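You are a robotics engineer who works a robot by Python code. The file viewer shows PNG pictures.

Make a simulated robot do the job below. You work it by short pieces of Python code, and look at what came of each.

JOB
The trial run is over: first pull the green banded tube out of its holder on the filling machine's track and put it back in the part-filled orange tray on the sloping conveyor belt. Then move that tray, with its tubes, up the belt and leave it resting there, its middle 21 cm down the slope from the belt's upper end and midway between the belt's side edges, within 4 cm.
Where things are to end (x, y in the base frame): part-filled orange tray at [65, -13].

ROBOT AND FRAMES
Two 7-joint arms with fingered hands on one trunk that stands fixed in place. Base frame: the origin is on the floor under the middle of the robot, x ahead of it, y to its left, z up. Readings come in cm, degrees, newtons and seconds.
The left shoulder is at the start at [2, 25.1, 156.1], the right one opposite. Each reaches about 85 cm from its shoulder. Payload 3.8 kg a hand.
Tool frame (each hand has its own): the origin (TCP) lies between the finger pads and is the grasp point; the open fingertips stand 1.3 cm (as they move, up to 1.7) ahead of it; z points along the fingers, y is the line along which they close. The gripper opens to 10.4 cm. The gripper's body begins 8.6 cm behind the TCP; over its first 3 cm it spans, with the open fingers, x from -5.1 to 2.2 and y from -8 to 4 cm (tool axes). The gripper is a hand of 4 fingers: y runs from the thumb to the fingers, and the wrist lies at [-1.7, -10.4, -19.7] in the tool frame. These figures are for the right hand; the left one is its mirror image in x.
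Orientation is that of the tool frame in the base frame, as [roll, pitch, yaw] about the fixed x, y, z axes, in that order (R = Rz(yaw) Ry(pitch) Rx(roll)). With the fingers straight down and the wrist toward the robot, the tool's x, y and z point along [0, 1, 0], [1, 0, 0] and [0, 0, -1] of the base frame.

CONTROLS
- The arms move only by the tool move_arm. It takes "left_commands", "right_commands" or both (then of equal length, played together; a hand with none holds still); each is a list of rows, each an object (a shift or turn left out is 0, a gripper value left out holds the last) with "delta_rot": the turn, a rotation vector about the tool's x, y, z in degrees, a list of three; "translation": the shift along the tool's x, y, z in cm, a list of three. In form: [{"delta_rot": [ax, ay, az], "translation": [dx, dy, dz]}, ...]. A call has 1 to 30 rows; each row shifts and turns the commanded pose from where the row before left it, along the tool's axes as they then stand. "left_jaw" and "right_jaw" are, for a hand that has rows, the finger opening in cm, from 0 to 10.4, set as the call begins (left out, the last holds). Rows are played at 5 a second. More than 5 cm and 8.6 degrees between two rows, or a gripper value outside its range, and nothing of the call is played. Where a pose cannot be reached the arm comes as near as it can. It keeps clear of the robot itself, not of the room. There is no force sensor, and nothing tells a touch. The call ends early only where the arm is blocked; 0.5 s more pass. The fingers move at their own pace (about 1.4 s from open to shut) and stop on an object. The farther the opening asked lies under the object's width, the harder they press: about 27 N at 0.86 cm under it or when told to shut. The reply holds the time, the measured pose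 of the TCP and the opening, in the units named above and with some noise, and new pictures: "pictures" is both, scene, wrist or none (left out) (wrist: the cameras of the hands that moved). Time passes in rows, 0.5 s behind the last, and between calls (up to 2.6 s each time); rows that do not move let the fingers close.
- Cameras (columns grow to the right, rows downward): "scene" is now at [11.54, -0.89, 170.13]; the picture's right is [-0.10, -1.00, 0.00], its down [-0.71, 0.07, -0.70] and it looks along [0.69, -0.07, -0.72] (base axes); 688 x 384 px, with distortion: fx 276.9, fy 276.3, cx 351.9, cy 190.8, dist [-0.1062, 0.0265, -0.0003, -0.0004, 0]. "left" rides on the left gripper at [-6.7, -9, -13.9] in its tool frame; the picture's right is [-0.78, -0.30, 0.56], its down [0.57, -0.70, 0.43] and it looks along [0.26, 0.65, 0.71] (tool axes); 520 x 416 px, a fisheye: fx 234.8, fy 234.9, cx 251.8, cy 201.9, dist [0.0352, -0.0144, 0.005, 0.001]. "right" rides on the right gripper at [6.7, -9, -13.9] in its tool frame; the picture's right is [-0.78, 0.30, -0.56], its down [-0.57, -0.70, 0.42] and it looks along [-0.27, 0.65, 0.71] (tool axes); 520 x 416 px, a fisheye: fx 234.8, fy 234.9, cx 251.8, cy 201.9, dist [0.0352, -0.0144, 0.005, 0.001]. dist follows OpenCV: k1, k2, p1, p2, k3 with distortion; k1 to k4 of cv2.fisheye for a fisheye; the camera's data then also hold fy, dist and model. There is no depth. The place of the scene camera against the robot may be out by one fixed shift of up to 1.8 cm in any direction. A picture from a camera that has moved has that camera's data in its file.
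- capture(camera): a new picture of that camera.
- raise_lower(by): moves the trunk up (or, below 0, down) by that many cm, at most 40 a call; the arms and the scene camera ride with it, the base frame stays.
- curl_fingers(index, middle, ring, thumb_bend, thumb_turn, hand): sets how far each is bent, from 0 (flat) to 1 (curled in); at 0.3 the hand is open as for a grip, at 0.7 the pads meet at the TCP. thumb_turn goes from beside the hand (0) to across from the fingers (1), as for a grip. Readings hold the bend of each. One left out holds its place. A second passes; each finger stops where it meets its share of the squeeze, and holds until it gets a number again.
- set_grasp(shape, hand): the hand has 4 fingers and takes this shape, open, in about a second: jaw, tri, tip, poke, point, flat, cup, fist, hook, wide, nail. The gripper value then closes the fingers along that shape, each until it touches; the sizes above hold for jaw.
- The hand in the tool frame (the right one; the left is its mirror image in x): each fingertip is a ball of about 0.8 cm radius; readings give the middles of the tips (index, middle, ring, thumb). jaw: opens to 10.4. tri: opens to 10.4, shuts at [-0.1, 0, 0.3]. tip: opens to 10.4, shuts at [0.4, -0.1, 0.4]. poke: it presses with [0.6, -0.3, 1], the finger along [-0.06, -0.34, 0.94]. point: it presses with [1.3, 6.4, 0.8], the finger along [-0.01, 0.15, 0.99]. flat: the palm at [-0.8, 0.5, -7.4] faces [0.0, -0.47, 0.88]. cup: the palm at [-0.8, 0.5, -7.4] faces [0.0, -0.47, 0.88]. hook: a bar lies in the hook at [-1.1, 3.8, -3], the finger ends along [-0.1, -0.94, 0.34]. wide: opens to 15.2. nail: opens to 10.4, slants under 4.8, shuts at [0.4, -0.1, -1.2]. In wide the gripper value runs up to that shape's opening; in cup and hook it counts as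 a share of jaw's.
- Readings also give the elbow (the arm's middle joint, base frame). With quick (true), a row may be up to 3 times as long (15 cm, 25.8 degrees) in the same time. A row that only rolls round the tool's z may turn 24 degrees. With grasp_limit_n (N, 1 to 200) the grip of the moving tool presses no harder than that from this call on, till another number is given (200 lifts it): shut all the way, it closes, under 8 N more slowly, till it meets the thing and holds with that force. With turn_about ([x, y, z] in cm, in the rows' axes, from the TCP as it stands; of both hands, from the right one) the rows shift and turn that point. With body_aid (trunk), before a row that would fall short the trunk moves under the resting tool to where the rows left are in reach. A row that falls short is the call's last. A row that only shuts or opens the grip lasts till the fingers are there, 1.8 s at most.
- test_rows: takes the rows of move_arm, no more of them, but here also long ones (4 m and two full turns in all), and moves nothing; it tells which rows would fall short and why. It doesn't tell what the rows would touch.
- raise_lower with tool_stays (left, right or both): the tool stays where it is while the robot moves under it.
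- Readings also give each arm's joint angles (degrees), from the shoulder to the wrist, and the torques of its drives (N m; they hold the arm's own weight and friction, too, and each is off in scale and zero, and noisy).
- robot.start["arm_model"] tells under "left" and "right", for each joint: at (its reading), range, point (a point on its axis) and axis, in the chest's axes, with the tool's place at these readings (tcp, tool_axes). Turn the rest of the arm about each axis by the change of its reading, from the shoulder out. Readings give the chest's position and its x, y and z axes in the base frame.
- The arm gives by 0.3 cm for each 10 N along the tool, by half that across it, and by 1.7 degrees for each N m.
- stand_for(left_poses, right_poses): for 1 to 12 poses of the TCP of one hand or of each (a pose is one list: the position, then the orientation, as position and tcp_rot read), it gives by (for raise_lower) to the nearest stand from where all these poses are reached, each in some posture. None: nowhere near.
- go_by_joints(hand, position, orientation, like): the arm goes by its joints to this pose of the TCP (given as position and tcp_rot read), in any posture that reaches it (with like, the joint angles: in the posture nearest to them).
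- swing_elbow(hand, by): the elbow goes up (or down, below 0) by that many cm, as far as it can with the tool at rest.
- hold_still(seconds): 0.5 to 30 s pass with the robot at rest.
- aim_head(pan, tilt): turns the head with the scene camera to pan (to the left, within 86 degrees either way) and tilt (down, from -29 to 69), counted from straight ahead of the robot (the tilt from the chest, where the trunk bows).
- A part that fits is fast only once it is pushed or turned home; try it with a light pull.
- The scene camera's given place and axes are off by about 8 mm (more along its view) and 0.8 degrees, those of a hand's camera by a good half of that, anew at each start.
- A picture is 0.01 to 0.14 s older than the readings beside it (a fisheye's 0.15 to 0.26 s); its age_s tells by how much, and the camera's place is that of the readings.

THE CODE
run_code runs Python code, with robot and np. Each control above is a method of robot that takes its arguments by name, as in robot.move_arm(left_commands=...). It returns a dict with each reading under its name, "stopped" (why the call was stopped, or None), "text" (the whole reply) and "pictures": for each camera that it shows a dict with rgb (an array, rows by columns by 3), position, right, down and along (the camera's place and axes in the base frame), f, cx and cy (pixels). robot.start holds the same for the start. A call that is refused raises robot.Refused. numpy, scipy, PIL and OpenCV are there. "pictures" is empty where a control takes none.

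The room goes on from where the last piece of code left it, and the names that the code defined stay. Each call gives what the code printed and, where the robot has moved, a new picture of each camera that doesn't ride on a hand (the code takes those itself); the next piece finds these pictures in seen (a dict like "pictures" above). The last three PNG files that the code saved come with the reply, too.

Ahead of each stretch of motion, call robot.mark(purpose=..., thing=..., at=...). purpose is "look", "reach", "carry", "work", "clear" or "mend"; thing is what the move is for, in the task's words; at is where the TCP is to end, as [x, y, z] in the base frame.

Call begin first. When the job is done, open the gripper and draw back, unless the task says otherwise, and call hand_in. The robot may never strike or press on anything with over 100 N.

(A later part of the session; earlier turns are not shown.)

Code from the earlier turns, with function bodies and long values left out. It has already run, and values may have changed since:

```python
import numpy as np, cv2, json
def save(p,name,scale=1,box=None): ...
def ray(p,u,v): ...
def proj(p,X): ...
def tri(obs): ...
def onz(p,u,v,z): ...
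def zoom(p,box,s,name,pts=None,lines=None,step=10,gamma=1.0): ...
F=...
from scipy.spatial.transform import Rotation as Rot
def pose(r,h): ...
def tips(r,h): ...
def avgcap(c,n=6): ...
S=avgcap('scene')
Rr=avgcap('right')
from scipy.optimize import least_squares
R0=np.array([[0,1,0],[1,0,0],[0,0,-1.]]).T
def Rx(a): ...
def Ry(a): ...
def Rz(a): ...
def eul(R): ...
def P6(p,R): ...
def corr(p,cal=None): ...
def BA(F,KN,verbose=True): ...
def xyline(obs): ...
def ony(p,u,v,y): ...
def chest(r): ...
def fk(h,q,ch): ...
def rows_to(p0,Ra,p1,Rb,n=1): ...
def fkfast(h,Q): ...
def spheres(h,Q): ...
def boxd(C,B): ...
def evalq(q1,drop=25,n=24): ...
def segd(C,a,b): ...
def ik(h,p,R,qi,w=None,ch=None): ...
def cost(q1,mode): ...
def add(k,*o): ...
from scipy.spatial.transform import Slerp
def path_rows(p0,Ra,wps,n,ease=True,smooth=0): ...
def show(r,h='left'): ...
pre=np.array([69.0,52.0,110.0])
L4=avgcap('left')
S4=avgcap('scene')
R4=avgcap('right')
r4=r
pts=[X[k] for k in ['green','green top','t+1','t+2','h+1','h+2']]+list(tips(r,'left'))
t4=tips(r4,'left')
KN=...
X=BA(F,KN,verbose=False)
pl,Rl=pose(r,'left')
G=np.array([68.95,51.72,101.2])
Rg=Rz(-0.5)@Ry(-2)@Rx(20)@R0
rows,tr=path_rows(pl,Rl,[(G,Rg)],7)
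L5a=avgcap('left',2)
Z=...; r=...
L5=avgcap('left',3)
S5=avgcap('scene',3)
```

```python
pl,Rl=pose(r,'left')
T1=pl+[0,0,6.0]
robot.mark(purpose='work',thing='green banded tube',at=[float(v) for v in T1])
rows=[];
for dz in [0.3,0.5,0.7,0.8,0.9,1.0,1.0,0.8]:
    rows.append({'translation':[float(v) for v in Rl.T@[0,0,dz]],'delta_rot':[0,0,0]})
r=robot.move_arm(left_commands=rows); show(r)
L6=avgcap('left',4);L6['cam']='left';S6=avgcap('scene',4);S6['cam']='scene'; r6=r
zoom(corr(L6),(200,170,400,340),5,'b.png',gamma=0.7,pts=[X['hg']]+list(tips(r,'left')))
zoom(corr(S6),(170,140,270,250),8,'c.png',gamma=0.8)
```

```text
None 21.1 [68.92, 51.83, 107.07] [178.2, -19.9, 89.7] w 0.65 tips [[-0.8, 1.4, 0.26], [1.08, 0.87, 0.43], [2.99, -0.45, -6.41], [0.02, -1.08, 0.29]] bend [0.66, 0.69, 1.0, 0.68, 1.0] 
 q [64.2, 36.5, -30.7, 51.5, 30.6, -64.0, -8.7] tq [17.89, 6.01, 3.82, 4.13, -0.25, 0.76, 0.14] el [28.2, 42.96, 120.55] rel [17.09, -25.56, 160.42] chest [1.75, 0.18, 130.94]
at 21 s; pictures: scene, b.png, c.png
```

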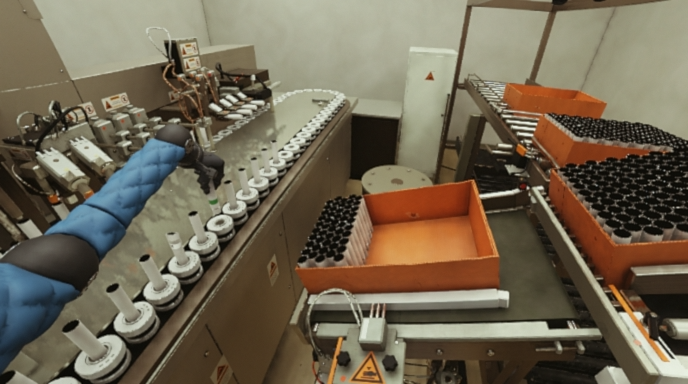

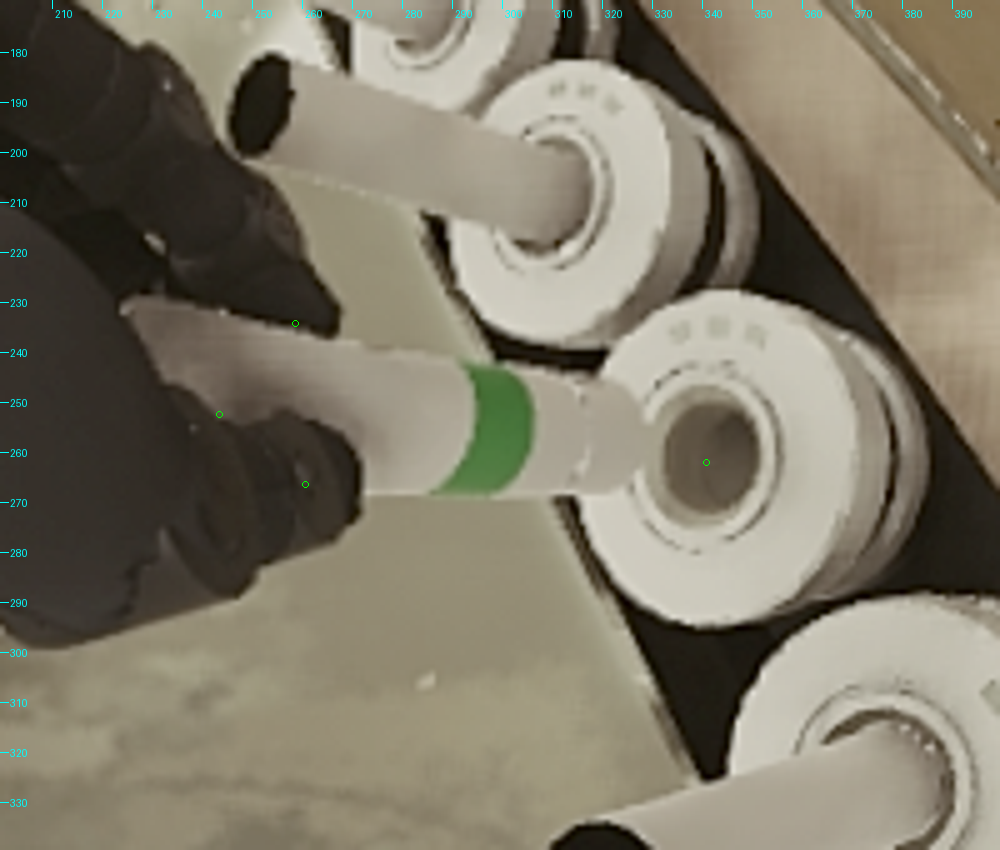

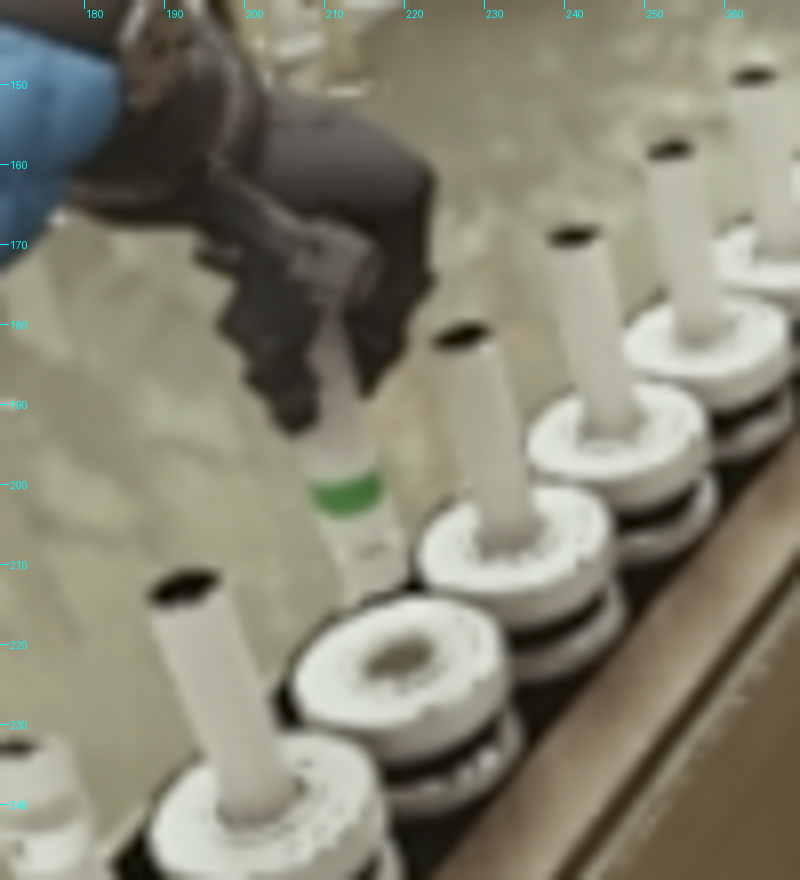

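```python
def circ(c,ax,rad,n=24):
    ax=np.array(ax,float); ax/=np.linalg.norm(ax); a=np.cross(ax,[1,0.1,0]); a/=np.linalg.norm(a); b=np.cross(ax,a)
    t=np.linspace(0,2*np.pi,n,endpoint=False); return np.array(c)+rad*(np.cos(t)[:,None]*a+np.sin(t)[:,None]*b)
pl,Rl=pose(r6,'left')
for zb in [98.5,99,99.5]:
    c=[68.95,52.05,zb]; q=proj(corr(L6),circ(c,[0,0,1],1.15,72)); q2=proj(corr(S6),circ(c,[0,0,1],1.15,72)); print(zb,q[:,0].max().round(1),q[:,1].min().round(1),q[:,1].max().round(1),q2[:,1].max().round(1),q2[:,0].min().round(1),q2[:,0].max().round(1))
pts=np.r_[circ([68.95,52.05,98.7],[0,0,1],1.15),circ([68.95,52.05,102.5],[0,0,1],1.2)]
zoom(corr(L6),(260,215,370,300),9,'a.png',gamma=1.5,pts=pts)
zoom(corr(S6),(195,180,240,230),16,'b.png',gamma=1.5,pts=pts[::2],step=5)
# floor: feet of the last row
rowtop=np.array([X[k] for k in ['r5 0','r5 3','r5 4','r5 5','r5 6','tube r5 near']]); print(rowtop.round(2))
up=((X['tray far-up top']+X['tray near-up top'])-(X['tray far-low top']+X['tray near-low top']))/2; print(up,np.linalg.norm(up)); up/=np.linalg.norm(up)
nrm=np.cross(up,[1,0,0]); nrm*=np.sign(nrm[2]); nrm/=np.linalg.norm(nrm); print(nrm,np.degrees(np.arccos(nrm[2])),(rowtop-X['tray far-up floor'])@nrm)
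pts=np.concatenate([circ(t_-nrm*11.6,nrm,1.15,12) for t_ in rowtop[[1,3,5]]])
zoom(corr(Rr),(40,150,130,260),9,'c.png',pts=pts)
```

```text
98.5 330.3 249.8 272.7 214.7 211.8 219.9
99 327.4 249.4 272.6 213.3 211.4 219.5
99.5 324.4 248.9 272.6 211.9 210.9 219.1
[[ 75.25  11.13 105.94]
 [ 67.85  11.07 105.99]
 [ 65.34  11.11 106.09]
 [ 62.95  11.08 106.02]
 [ 60.51  11.09 106.05]
 [ 53.14  11.11 106.14]]
[  0.0589922  -37.26965948  11.73733438] 39.07423724044748
[-0.          0.30038584  0.95381777] 17.480779316240532 [11.24089261 11.26333379 11.36972161 11.29417763 11.3309784  11.41721948]
at 21 s; pictures: a.png, b.png, c.png
```

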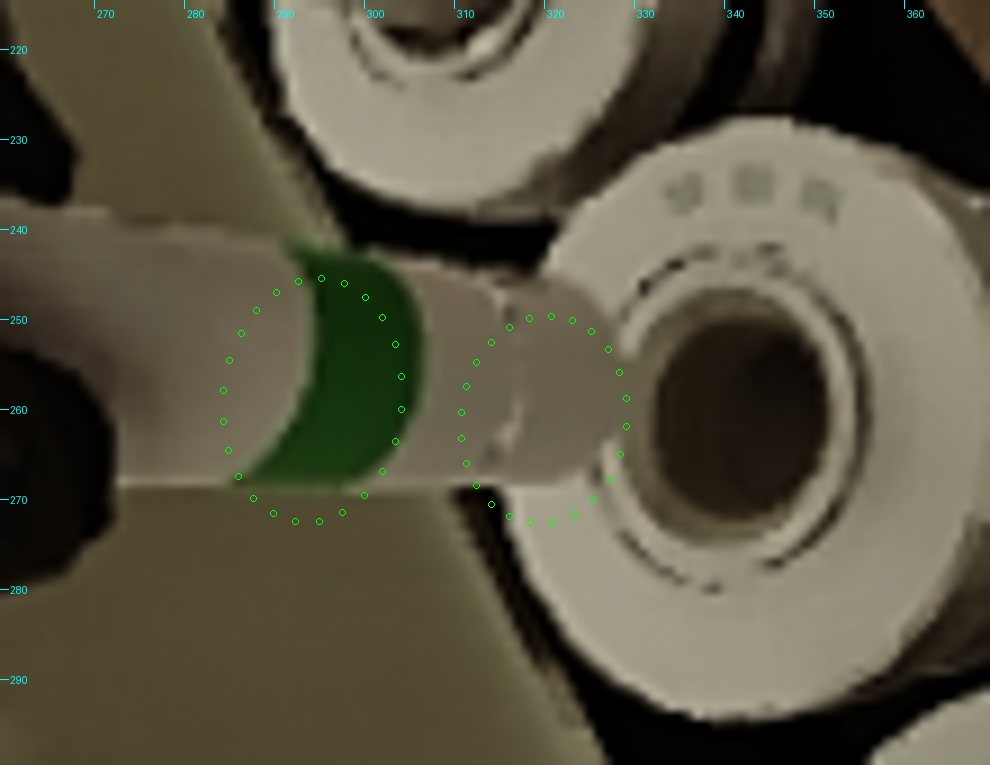

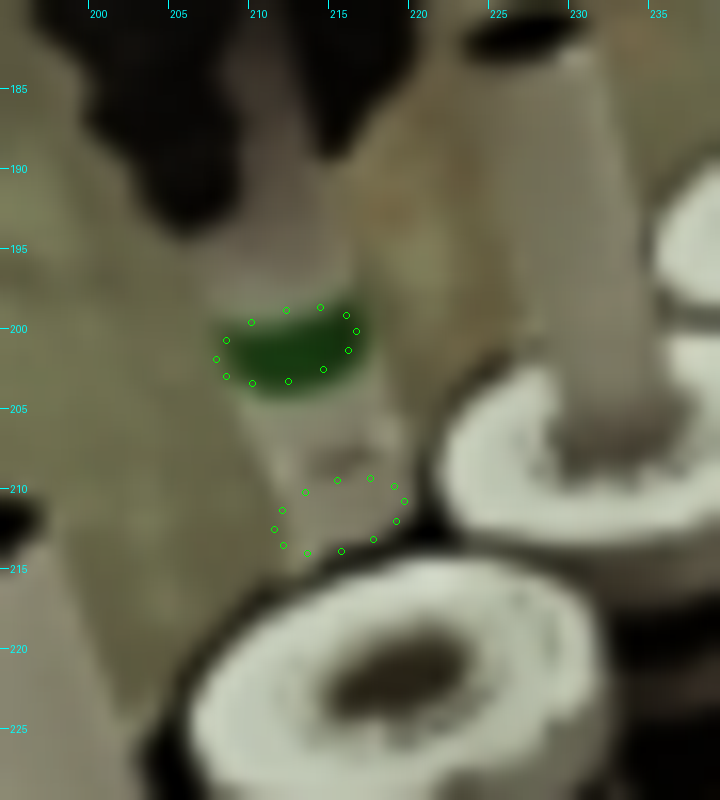

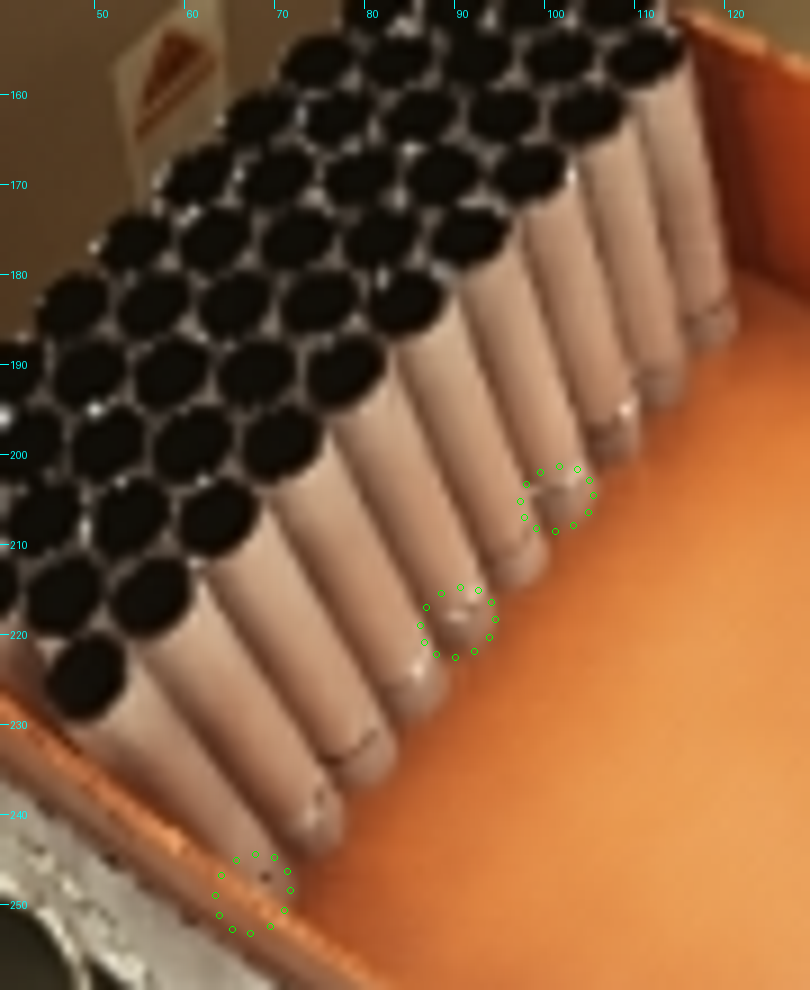

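```python
foot,e=tri([(corr(L6),320,256.7),(corr(S6),216.2,212.3)]); print(foot.round(2),e)
band,e=tri([(corr(L6),291.5,254.8),(corr(S6),212.3,200.4)]); print(band.round(2),e)
foot=np.array([69.3,51.9,98.5]); top=np.array([68.95,52.07,110.1])
foot_t=Rl.T@(foot-pl); ax_t=Rl.T@(top-foot); ax_t/=np.linalg.norm(ax_t); print(foot_t,ax_t)
a_des=np.array([0,np.sin(np.radians(10)),np.cos(np.radians(10))]); a_now=Rl@ax_t
v=np.cross(a_now,a_des); Rp=Rot.from_rotvec(v/np.linalg.norm(v)*np.arcsin(np.linalg.norm(v))).as_matrix()@Rl
nest=np.array([66.6,11.1,106.03])-nrm*11.45+up*2.12
footT=nest+up*0.45+nrm*0.2
Pp=footT-Rp@foot_t; print(nest,footT,Pp,eul(Rp))
Ppre=Pp+up*1.3+a_des*2.2
Rmid=Slerp([0,1],Rot.from_matrix([Rl,Rp]))([0.2,0.85]).as_matrix()
wps=[(np.array([68.6,44,113.5]),Rmid[0]),(np.array([67.2,22,119]),Rmid[1]),(np.array([66.4,5.8,119.5]),Rp),(Ppre,Rp)]
rows,tr=path_rows(pl,Rl,wps,20,smooth=4)
print(np.c_[tr,tr+Rp@foot_t].round(1))
print(robot.test_rows(left_commands=rows)['text'])
```

```text
[69.54 52.29 98.03] [0.15, 0.15]
[ 69.48  52.35 102.33] [0.14, 0.14]
[-2.84936262  0.12555492  8.09070878] [ 3.53811908e-01 -8.53160300e-04 -9.35316206e-01]
[66.60320066  5.6384907  95.74560376] [66.60388005  5.26935036 96.07154079] [ 66.48195421   6.56617751 104.55078448] [179.85890958 -10.72237328  88.95848995]
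[[ 68.9  50.8 107.9  69.   49.5  99.4]
 [ 68.8  48.7 109.6  68.9  47.4 101.2]
 [ 68.7  46.1 111.7  68.8  44.8 103.3]
 [ 68.5  43.2 113.4  68.7  41.9 104.9]
 [ 68.4  40.1 114.5  68.5  38.8 106. ]
 [ 68.1  36.8 115.3  68.3  35.5 106.8]
 [ 67.9  33.5 116.1  68.1  32.2 107.6]
 [ 67.7  30.3 116.9  67.8  29.  108.5]
 [ 67.5  27.  117.8  67.6  25.7 109.3]
 [ 67.3  23.7 118.5  67.4  22.4 110. ]
 [ 67.1  20.4 119.   67.2  19.1 110.5]
 [ 67.   17.  119.2  67.1  15.7 110.7]
 [ 66.8  13.7 119.3  66.9  12.4 110.8]
 [ 66.6  10.3 119.4  66.7   9.  110.9]
 [ 66.5   7.5 118.9  66.6   6.2 110.4]
 [ 66.4   6.  117.   66.5   4.7 108.6]
 [ 66.4   5.8 113.9  66.6   4.5 105.4]
 [ 66.5   5.7 110.5  66.6   4.4 102. ]
 [ 66.5   5.7 108.2  66.6   4.4  99.8]
 [ 66.5   5.7 107.1  66.6   4.4  98.6]]
every row is in reach
left fingertips at the last pose, as now bent (base frame): [[68.0, 4.9, 106.5], [67.5, 6.8, 106.8], [66.1, 7.4, 113.8], [65.5, 5.7, 106.6]]
at 21 s; pictures: scene
```

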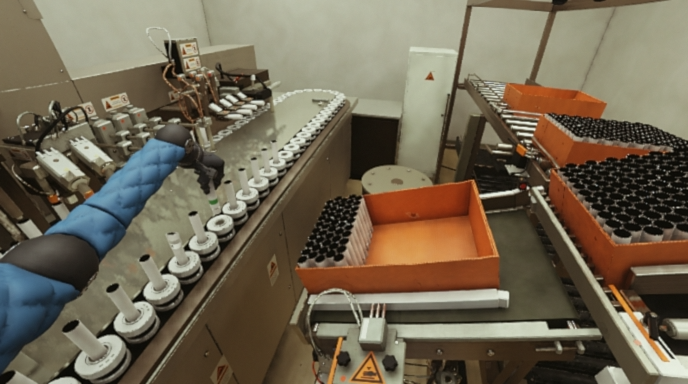

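```python
robot.mark(purpose='carry',thing='green banded tube',at=[float(v) for v in Pp])
r=robot.move_arm(left_commands=rows); show(r)
L7=avgcap('left',4);L7['cam']='left';S7=avgcap('scene',4);S7['cam']='scene';R7=avgcap('right',4);R7['cam']='right'; r7=r
pl,Rl=pose(r,'left')
pts=np.r_[circ(pl+Rl@foot_t,Rl@ax_t,1.15,12),[X['r5 3'],X['r5 4'],X['r5 5'],X['r5 6']],circ(nest,nrm,1.2,12)]
zoom(corr(L7),(190,170,400,380),5,'a.png',pts=pts)
zoom(corr(S7),(320,170,420,280),9,'b.png',pts=pts)
zoom(corr(R7),(90,110,190,210),9,'c.png',pts=pts)
```

```text
None 26.2 [66.58, 5.62, 107.23] [179.7, -10.9, 89.2] w 0.63 tips [[-0.77, 1.27, 0.37], [1.09, 0.73, 0.33], [2.98, -0.39, -6.43], [-0.16, -1.12, 0.22]] bend [0.67, 0.7, 1.0, 0.68, 1.0] 
 q [68.1, -0.4, -50.3, 60.0, 15.3, -85.4, 36.4] tq [18.45, -0.26, 3.72, 3.89, -0.73, 0.4, 0.12] el [33.46, 22.49, 119.85] rel [17.19, -25.44, 160.17] chest [1.74, -0.07, 131.08]
at 26 s; pictures: scene, a.png, b.png, c.png
```

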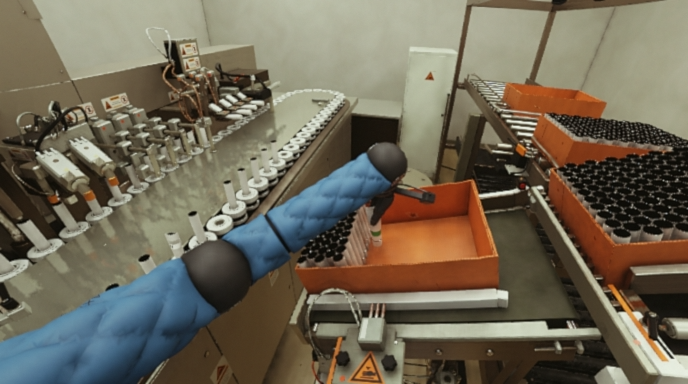

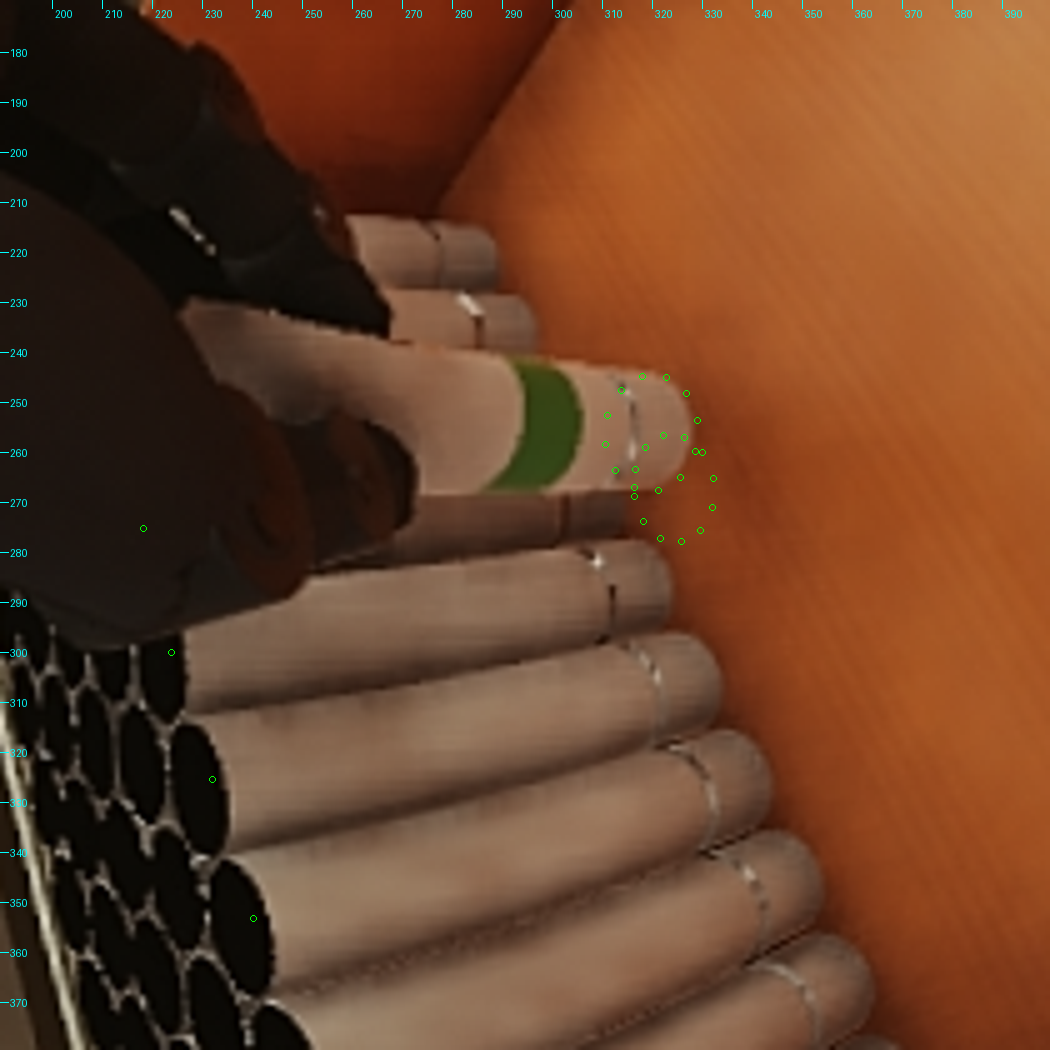

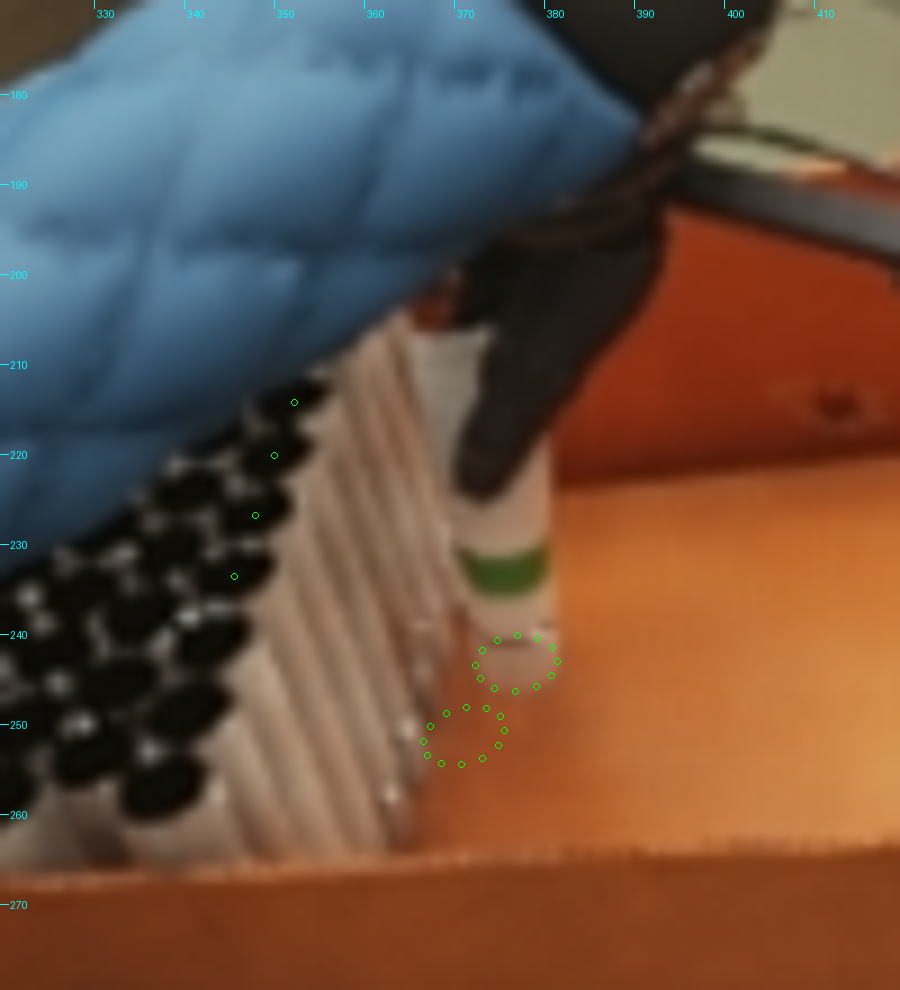

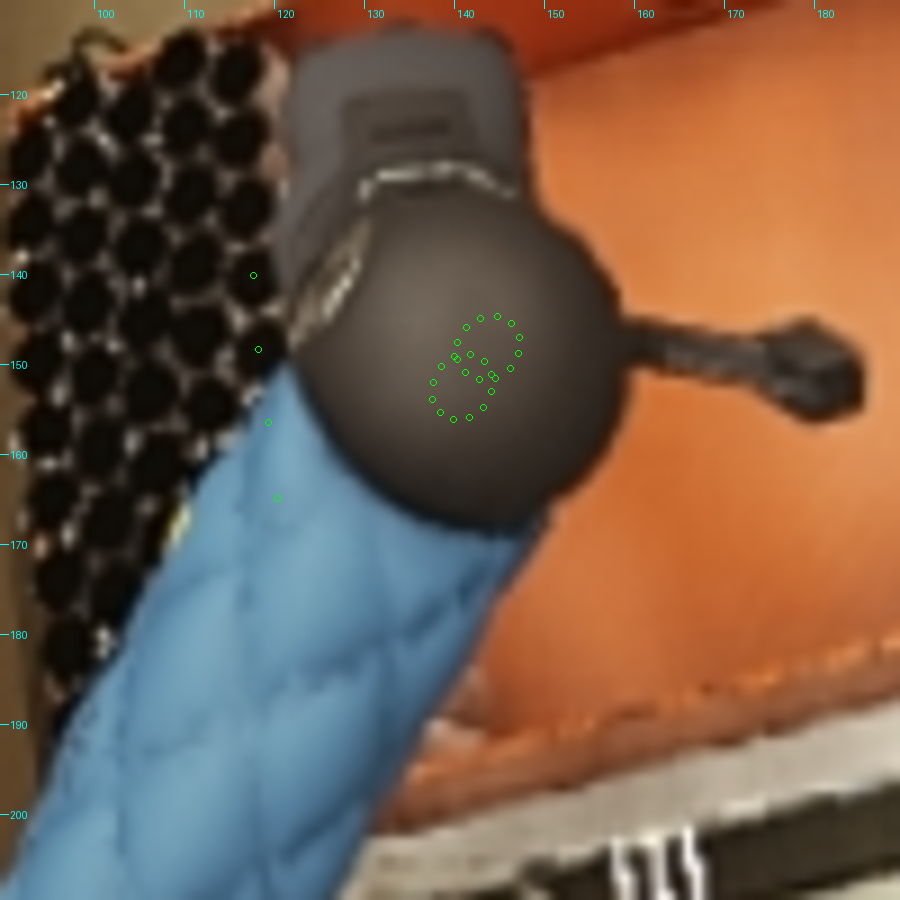

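```python
cL7=corr(L7)
# fit the row (offset and length) to the close view: tops and cap outlines
obs_top={5:(229.5,327.3),6:(237.7,355.3)}
def rowpt(i): return np.array([75.25-2.457*i,11.1,106.03])
ext={0:(288.8,221),1:(297,236),4:(324.2,288),5:(333.8,306.5),6:(344,326),7:(354,346),8:(364.3,367)}
def res(x):
    out=[]
    for i,uv in obs_top.items(): out+=list(proj(cL7,rowpt(i)+x[:3])[0]-uv)
    for i,uv in ext.items():
        q=proj(cL7,circ(rowpt(i)+x[:3]-nrm*x[3],nrm,1.17,90)); j=q[:,0].argmax(); out+=[q[j,0]-uv[0],(q[j,1]-uv[1])*0.4]
    return np.r_[out,x[:3]/0.4]
s=least_squares(res,[0,0,0,11.45]); print(s.x.round(2),s.fun.round(1))
```

```text
[-0.07  0.12  0.19 11.48] [-0.2 -0.5  0.2 -0.4  0.4  0.5  0.   0.3 -0.3 -0.1  0.   0.3 -0.   0.6
  0.2  0.6  0.   0.6 -0.2  0.3  0.5]
at 26 s; pictures: none, as the robot has not moved
```

```python
footT=nest+s.x[:3]+up*0.4+nrm*0.12
pl,Rl=pose(r,'left')
Pp=footT-Rl@foot_t; print(Pp)
robot.mark(purpose='carry',thing='green banded tube',at=[float(v) for v in Pp])
rows,tr=path_rows(pl,Rl,[(Pp+a_des*0.9,Rl),(Pp,Rl)],5)
r=robot.move_arm(left_commands=rows); show(r)
L8=avgcap('left',3);L8['cam']='left';S8=avgcap('scene',3);S8['cam']='scene'
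zoom(corr(L8),(190,190,380,360),5,'a.png',gamma=0.8)
zoom(corr(S8),(330,190,410,270),10,'b.png')
```

```text
[ 66.37938912   6.68574415 104.65597965]
None 27.5 [66.43, 6.91, 104.46] [179.7, -11.0, 89.2] w 0.62 tips [[-0.77, 1.27, 0.37], [1.09, 0.73, 0.33], [2.98, -0.39, -6.43], [-0.16, -1.12, 0.22]] bend [0.67, 0.7, 1.0, 0.68, 1.0] 
 q [65.8, 2.1, -52.3, 61.8, 15.9, -83.4, 37.7] tq [17.82, -0.37, 3.76, 3.85, -0.56, 0.42, 0.21] el [32.87, 23.94, 118.4] rel [17.2, -25.42, 160.3] chest [1.73, -0.07, 131.11]
at 27 s; pictures: scene, a.png, b.png
```

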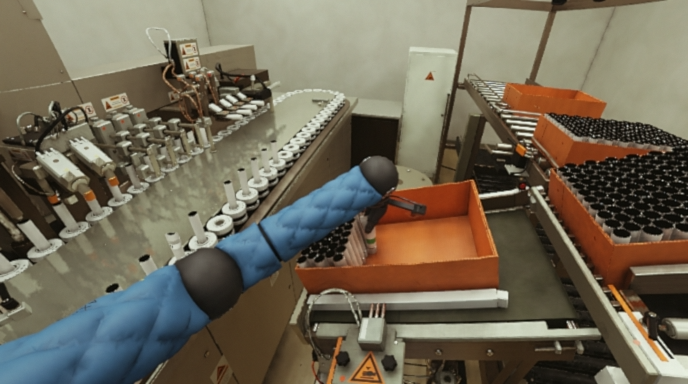

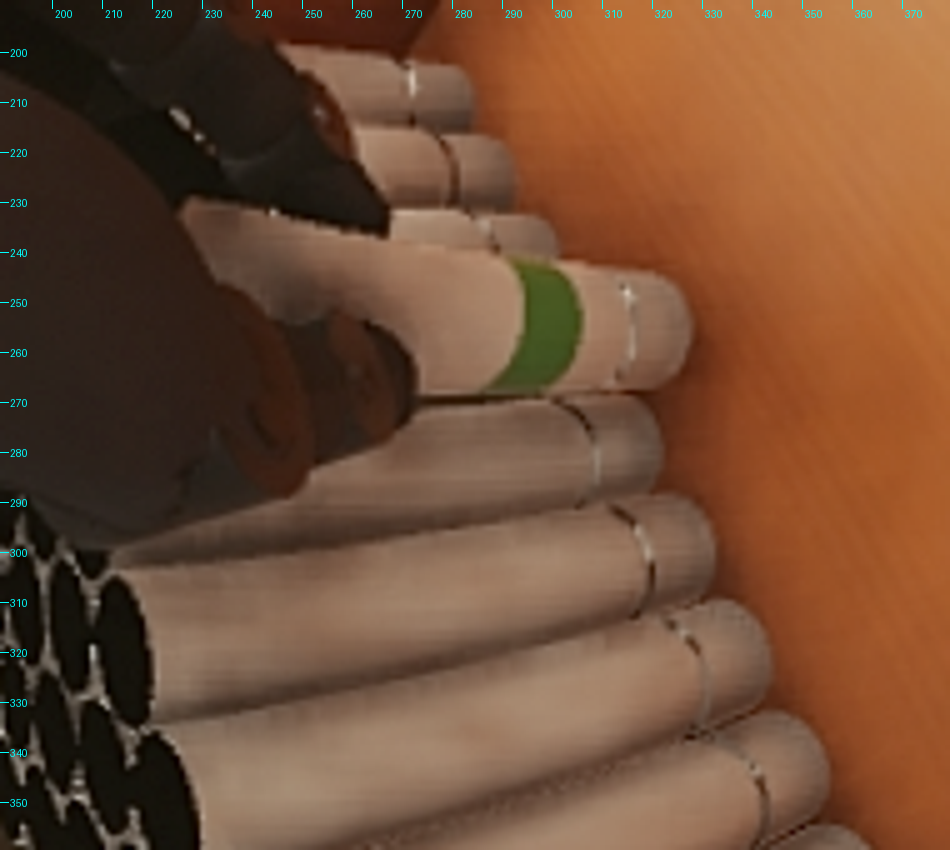

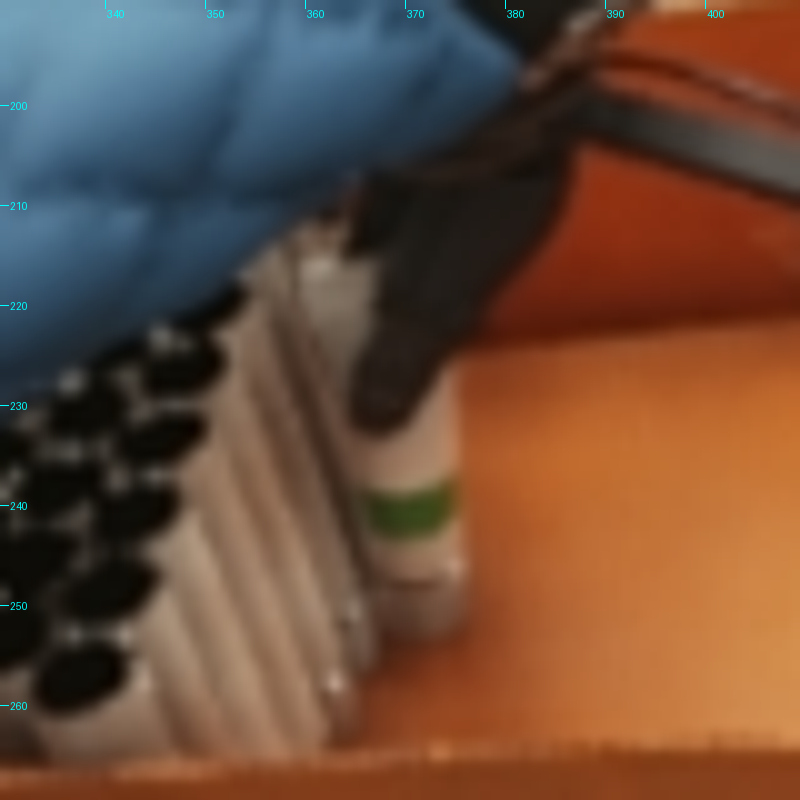

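```python
robot.mark(purpose='clear',thing='green banded tube',at=r['left_position'])
r=robot.move_arm(left_commands=[Z],left_jaw=2.6); show(r)
L9=avgcap('left',3);L9['cam']='left';S9=avgcap('scene',3);S9['cam']='scene'
zoom(corr(L9),(190,190,380,360),5,'a.png',gamma=0.8)
zoom(corr(S9),(330,190,410,270),10,'b.png')
```

```text
None 28.9 [66.41, 6.9, 104.45] [179.7, -11.0, 89.2] w 2.54 tips [[-0.9, 2.1, 0.33], [1.11, 2.04, 0.41], [2.94, -0.71, -5.64], [0.01, -2.19, 0.31]] bend [0.6, 0.6, 0.96, 0.61, 1.0] 
 q [65.8, 2.1, -52.3, 61.8, 15.9, -83.4, 37.7] tq [19.31, -1.06, 3.86, 4.0, -0.58, 0.46, 0.13] el [32.87, 23.94, 118.4] rel [17.1, -25.82, 160.3] chest [1.73, -0.07, 131.11]
at 29 s; pictures: scene, a.png, b.png
```

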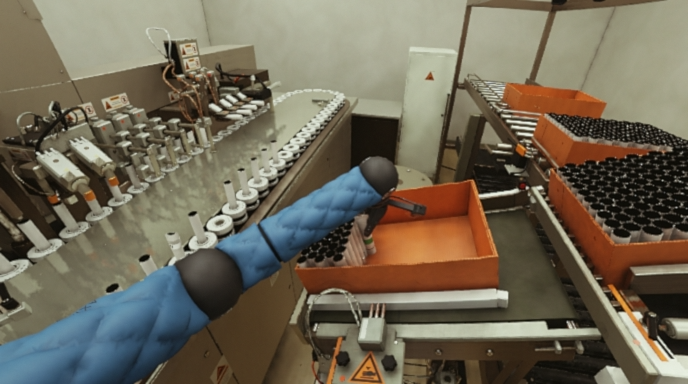

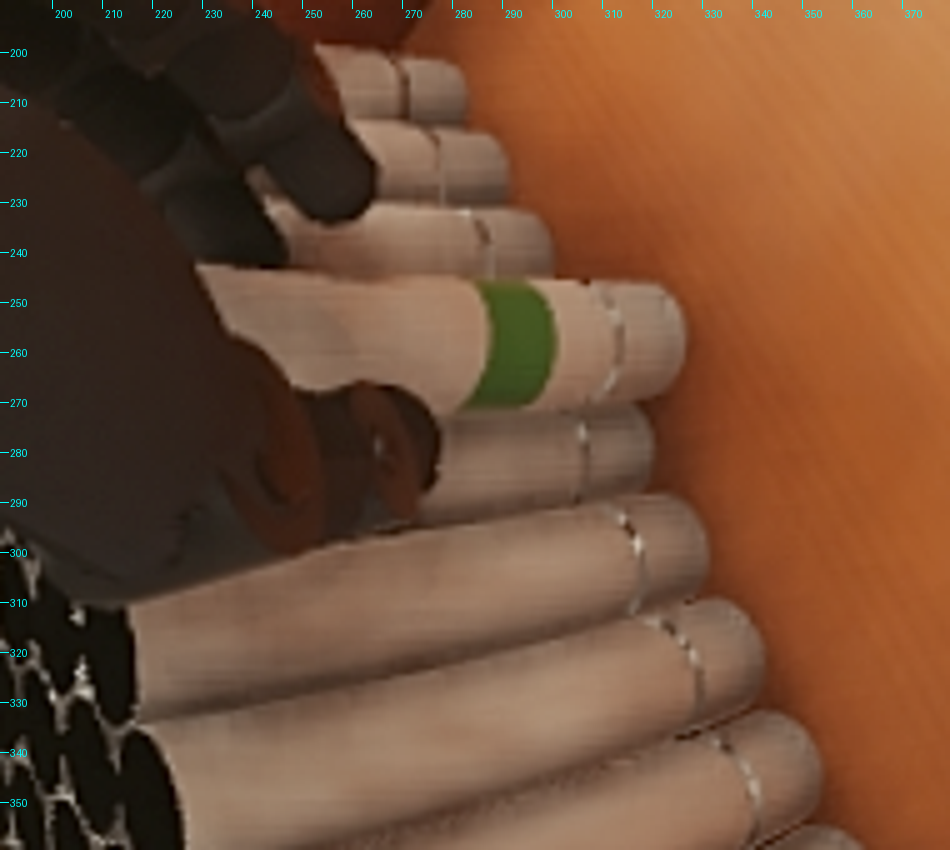

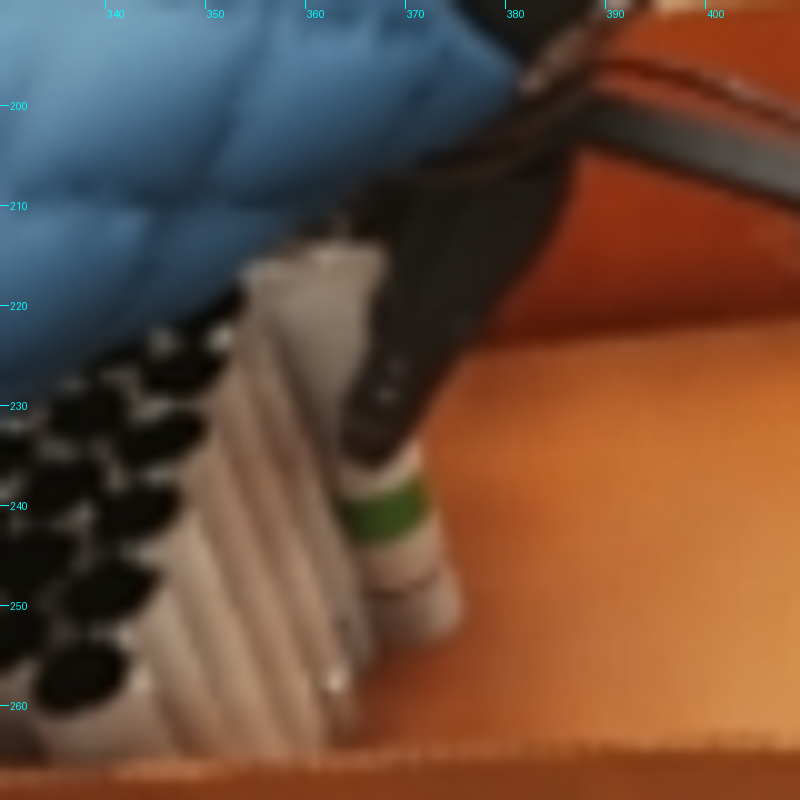

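```python
pl,Rl=pose(r,'left')
Rpush=Rx(-48)@R0
rim=(X['tray near-low top']+X['tray far-low top'])/2
idx_t=np.array([-0.7,0.8,0.4])
contact=rim-nrm*3.3
TCPc=contact-up*0.85-Rpush@idx_t     # TCP at first touch
Ppre=TCPc-up*2.5
print(rim,TCPc,Ppre)
sl=Slerp([0,1],Rot.from_matrix([Rl,Rpush]))
wps=[(pl+[0,-1.2,6.0],Rl),(np.array([65.8,9,113.0]),sl(0.15).as_matrix()),(np.array([64.5,21,110.5]),sl(0.75).as_matrix()),(np.array([64.0,25.0,104.5]),Rpush),(Ppre,Rpush)]
rows,tr=path_rows(pl,Rl,wps,18,smooth=2.5)
# check fingertips against the tube tops / rim, and the arm against the track
p,R=pl.copy(),Rl.copy(); q=np.array(r['left_joint angles']); chn=chest(r)
for row in rows+rows_to(Ppre,Rpush,TCPc+up*11.6,Rpush,3):
    p=p+R@row['translation']; R=R@Rot.from_rotvec(row['delta_rot'],degrees=True).as_matrix()
    q,e=ik('left',p,R,q,ch=chn); pts=fk('left',q,chn)[2]
    tp=p+np.array([[-0.9,2,0.4],[1.1,2,0.4],[0,-2,0.3],[3,-0.5,-5.6]])@R.T
    print(p.round(1),'h over rim',((tp-rim)@nrm).min().round(1),'s',((tp-rim)@up).max().round(1),'el',pts[3].round(0),'wr',pts[5].round(0),q.round(0),round(np.linalg.norm(row['delta_rot']),1))
print(robot.test_rows(left_commands=rows+rows_to(Ppre,Rpush,TCPc+up*11.6,Rpush,3))['text'])
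```

```text
[ 64.71763866  20.17893991 102.28342757] [63.91635538 20.76406016 98.62795211] [63.91258101 23.14860188 97.87698835]
[ 66.4   6.7 105.6] h over rim -1.7 s 14.5 el [ 33.  23. 119.] wr [ 56.   5. 125.] [ 67.   2. -52.  60.  16. -83.  37.] 0.0
[ 66.4   6.2 107.8] h over rim 0.2 s 15.6 el [ 34.  23. 120.] wr [ 56.   4. 127.] [ 69.   1. -51.  60.  17. -85.  36.] 0.0
[ 66.3   6.3 110.2] h over rim 2.6 s 16.3 el [ 34.  23. 121.] wr [ 56.   4. 130.] [ 71.   1. -50.  61.  18. -88.  36.] 0.1
[ 66.1   7.6 111.9] h over rim 4.7 s 15.6 el [ 34.  25. 121.] wr [ 55.   7. 132.] [ 70.   4. -47.  67.  21. -89.  36.] 5.1
[ 65.8   9.5 112.7] h over rim 6.1 s 14.1 el [ 34.  28. 120.] wr [ 55.  11. 132.] [ 68.   8. -43.  72.  25. -89.  35.] 5.1
[ 65.6  11.2 112.5] h over rim 6.5 s 12.4 el [ 33.  30. 119.] wr [ 55.  15. 132.] [ 65.  12. -39.  75.  28. -87.  35.] 5.1
[ 65.4  12.9 112.2] h over rim 6.7 s 10.7 el [ 32.  31. 118.] wr [ 55.  18. 131.] [ 62.  15. -35.  78.  32. -85.  34.] 5.1
[ 65.2  14.7 111.8] h over rim 7.0 s 9.0 el [ 31.  33. 117.] wr [ 55.  21. 130.] [ 60.  17. -32.  79.  35. -83.  33.] 5.1
[ 65.   16.4 111.5] h over rim 7.2 s 7.3 el [ 30.  35. 115.] wr [ 55.  25. 129.] [ 57.  20. -28.  80.  40. -80.  32.] 5.1
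[ 64.8  18.1 111.1] h over rim 7.3 s 5.6 el [ 29.  36. 115.] wr [ 54.  28. 128.] [ 54.  22. -24.  80.  44. -78.  30.] 5.1
[ 64.6  19.9 110.7] h over rim 7.3 s 3.8 el [ 28.  37. 114.] wr [ 54.  31. 127.] [ 52.  23. -20.  80.  49. -76.  28.] 5.1
[ 64.4  21.4 109.6] h over rim 6.7 s 2.0 el [ 27.  38. 113.] wr [ 54.  34. 125.] [ 49.  25. -16.  78.  54. -73.  25.] 5.1
[ 64.3  22.9 107.7] h over rim 5.2 s 0.1 el [ 26.  38. 112.] wr [ 54.  37. 122.] [ 45.  25. -12.  75.  59. -70.  20.] 5.1
[ 64.1  24.2 105.6] h over rim 3.5 s -1.8 el [ 25.  38. 111.] wr [ 54.  39. 118.] [ 43.  25.  -9.  71.  64. -68.  15.] 5.1
[ 64.   24.5 103.2] h over rim 1.3 s -2.9 el [ 24.  38. 110.] wr [ 54.  40. 115.] [ 41.  24.  -7.  67.  67. -66.  10.] 2.8
[ 63.9  23.9 100.6] h over rim -1.4 s -3.1 el [ 24.  37. 109.] wr [ 54.  40. 112.] [ 40.  22.  -7.  65.  67. -63.   7.] 0.0
[63.9 23.4 98.8] h over rim -3.3 s -3.1 el [ 24.  36. 109.] wr [ 53.  39. 111.] [ 39.  21.  -7.  63.  67. -62.   5.] 0.0
[63.9 23.1 97.9] h over rim -4.2 s -3.2 el [ 24.  36. 109.] wr [ 53.  39. 110.] [ 39.  21.  -8.  62.  67. -61.   4.] 0.0
[63.9 18.7 99.3] h over rim -4.2 s 1.5 el [ 24.  34. 108.] wr [ 53.  34. 111.] [ 38.  18. -10.  68.  62. -60.  12.] 0.0
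[ 63.9  14.2 100.7] h over rim -4.2 s 6.2 el [ 24.  33. 108.] wr [ 53.  30. 113.] [ 38.  15. -12.  72.  57. -59.  18.] 0.0
[ 63.9   9.7 102.1] h over rim -4.2 s 10.9 el [ 25.  30. 108.] wr [ 53.  25. 114.] [ 39.  11. -15.  74.  51. -59.  25.] 0.0
every row is in reach
left fingertips at the last pose, as now bent (base frame): [[66.0, 8.6, 102.4], [66.0, 9.9, 100.9], [63.2, 15.5, 103.4], [61.7, 9.3, 101.8]]
at 32 s; pictures: scene
```

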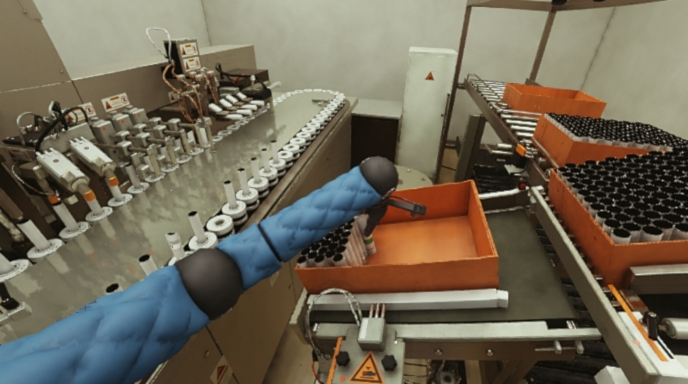

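```python
robot.mark(purpose='reach',thing='part-filled orange tray',at=[float(v) for v in Ppre])
r=robot.move_arm(left_commands=rows); show(r)
L10=avgcap('left',4);L10['cam']='left';S10=avgcap('scene',4);S10['cam']='scene';R10=avgcap('right',4);R10['cam']='right'; r10=r
pts=[X[k] for k in ['tray near-low top','tray far-low top','tray far-up top','tray near-up top','tube r1 near','stop corner']]+[rim,contact]
zoom(corr(L10),(0,0,520,416),2,'a.png',pts=pts,step=50,gamma=0.8)
zoom(corr(S10),(250,170,420,330),6,'b.png',pts=pts)
zoom(corr(R10),(50,70,290,250),5,'c.png',pts=pts)
```

```text
None 35.7 [63.93, 22.95, 97.66] [-179.5, 47.9, 90.2] w 2.49 tips [[-0.9, 2.1, 0.33], [1.11, 2.04, 0.41], [3.02, -0.74, -5.49], [0.01, -2.19, 0.31]] bend [0.6, 0.6, 0.95, 0.61, 1.0] 
 q [38.1, 21.3, -8.4, 63.5, 67.5, -60.7, 5.3] tq [15.38, 6.46, 2.44, 5.51, 0.51, 0.45, 0.08] el [23.69, 36.23, 108.31] rel [17.1, -25.82, 160.3] chest [1.72, 0.12, 131.02]
at 36 s; pictures: scene, a.png, b.png, c.png
```

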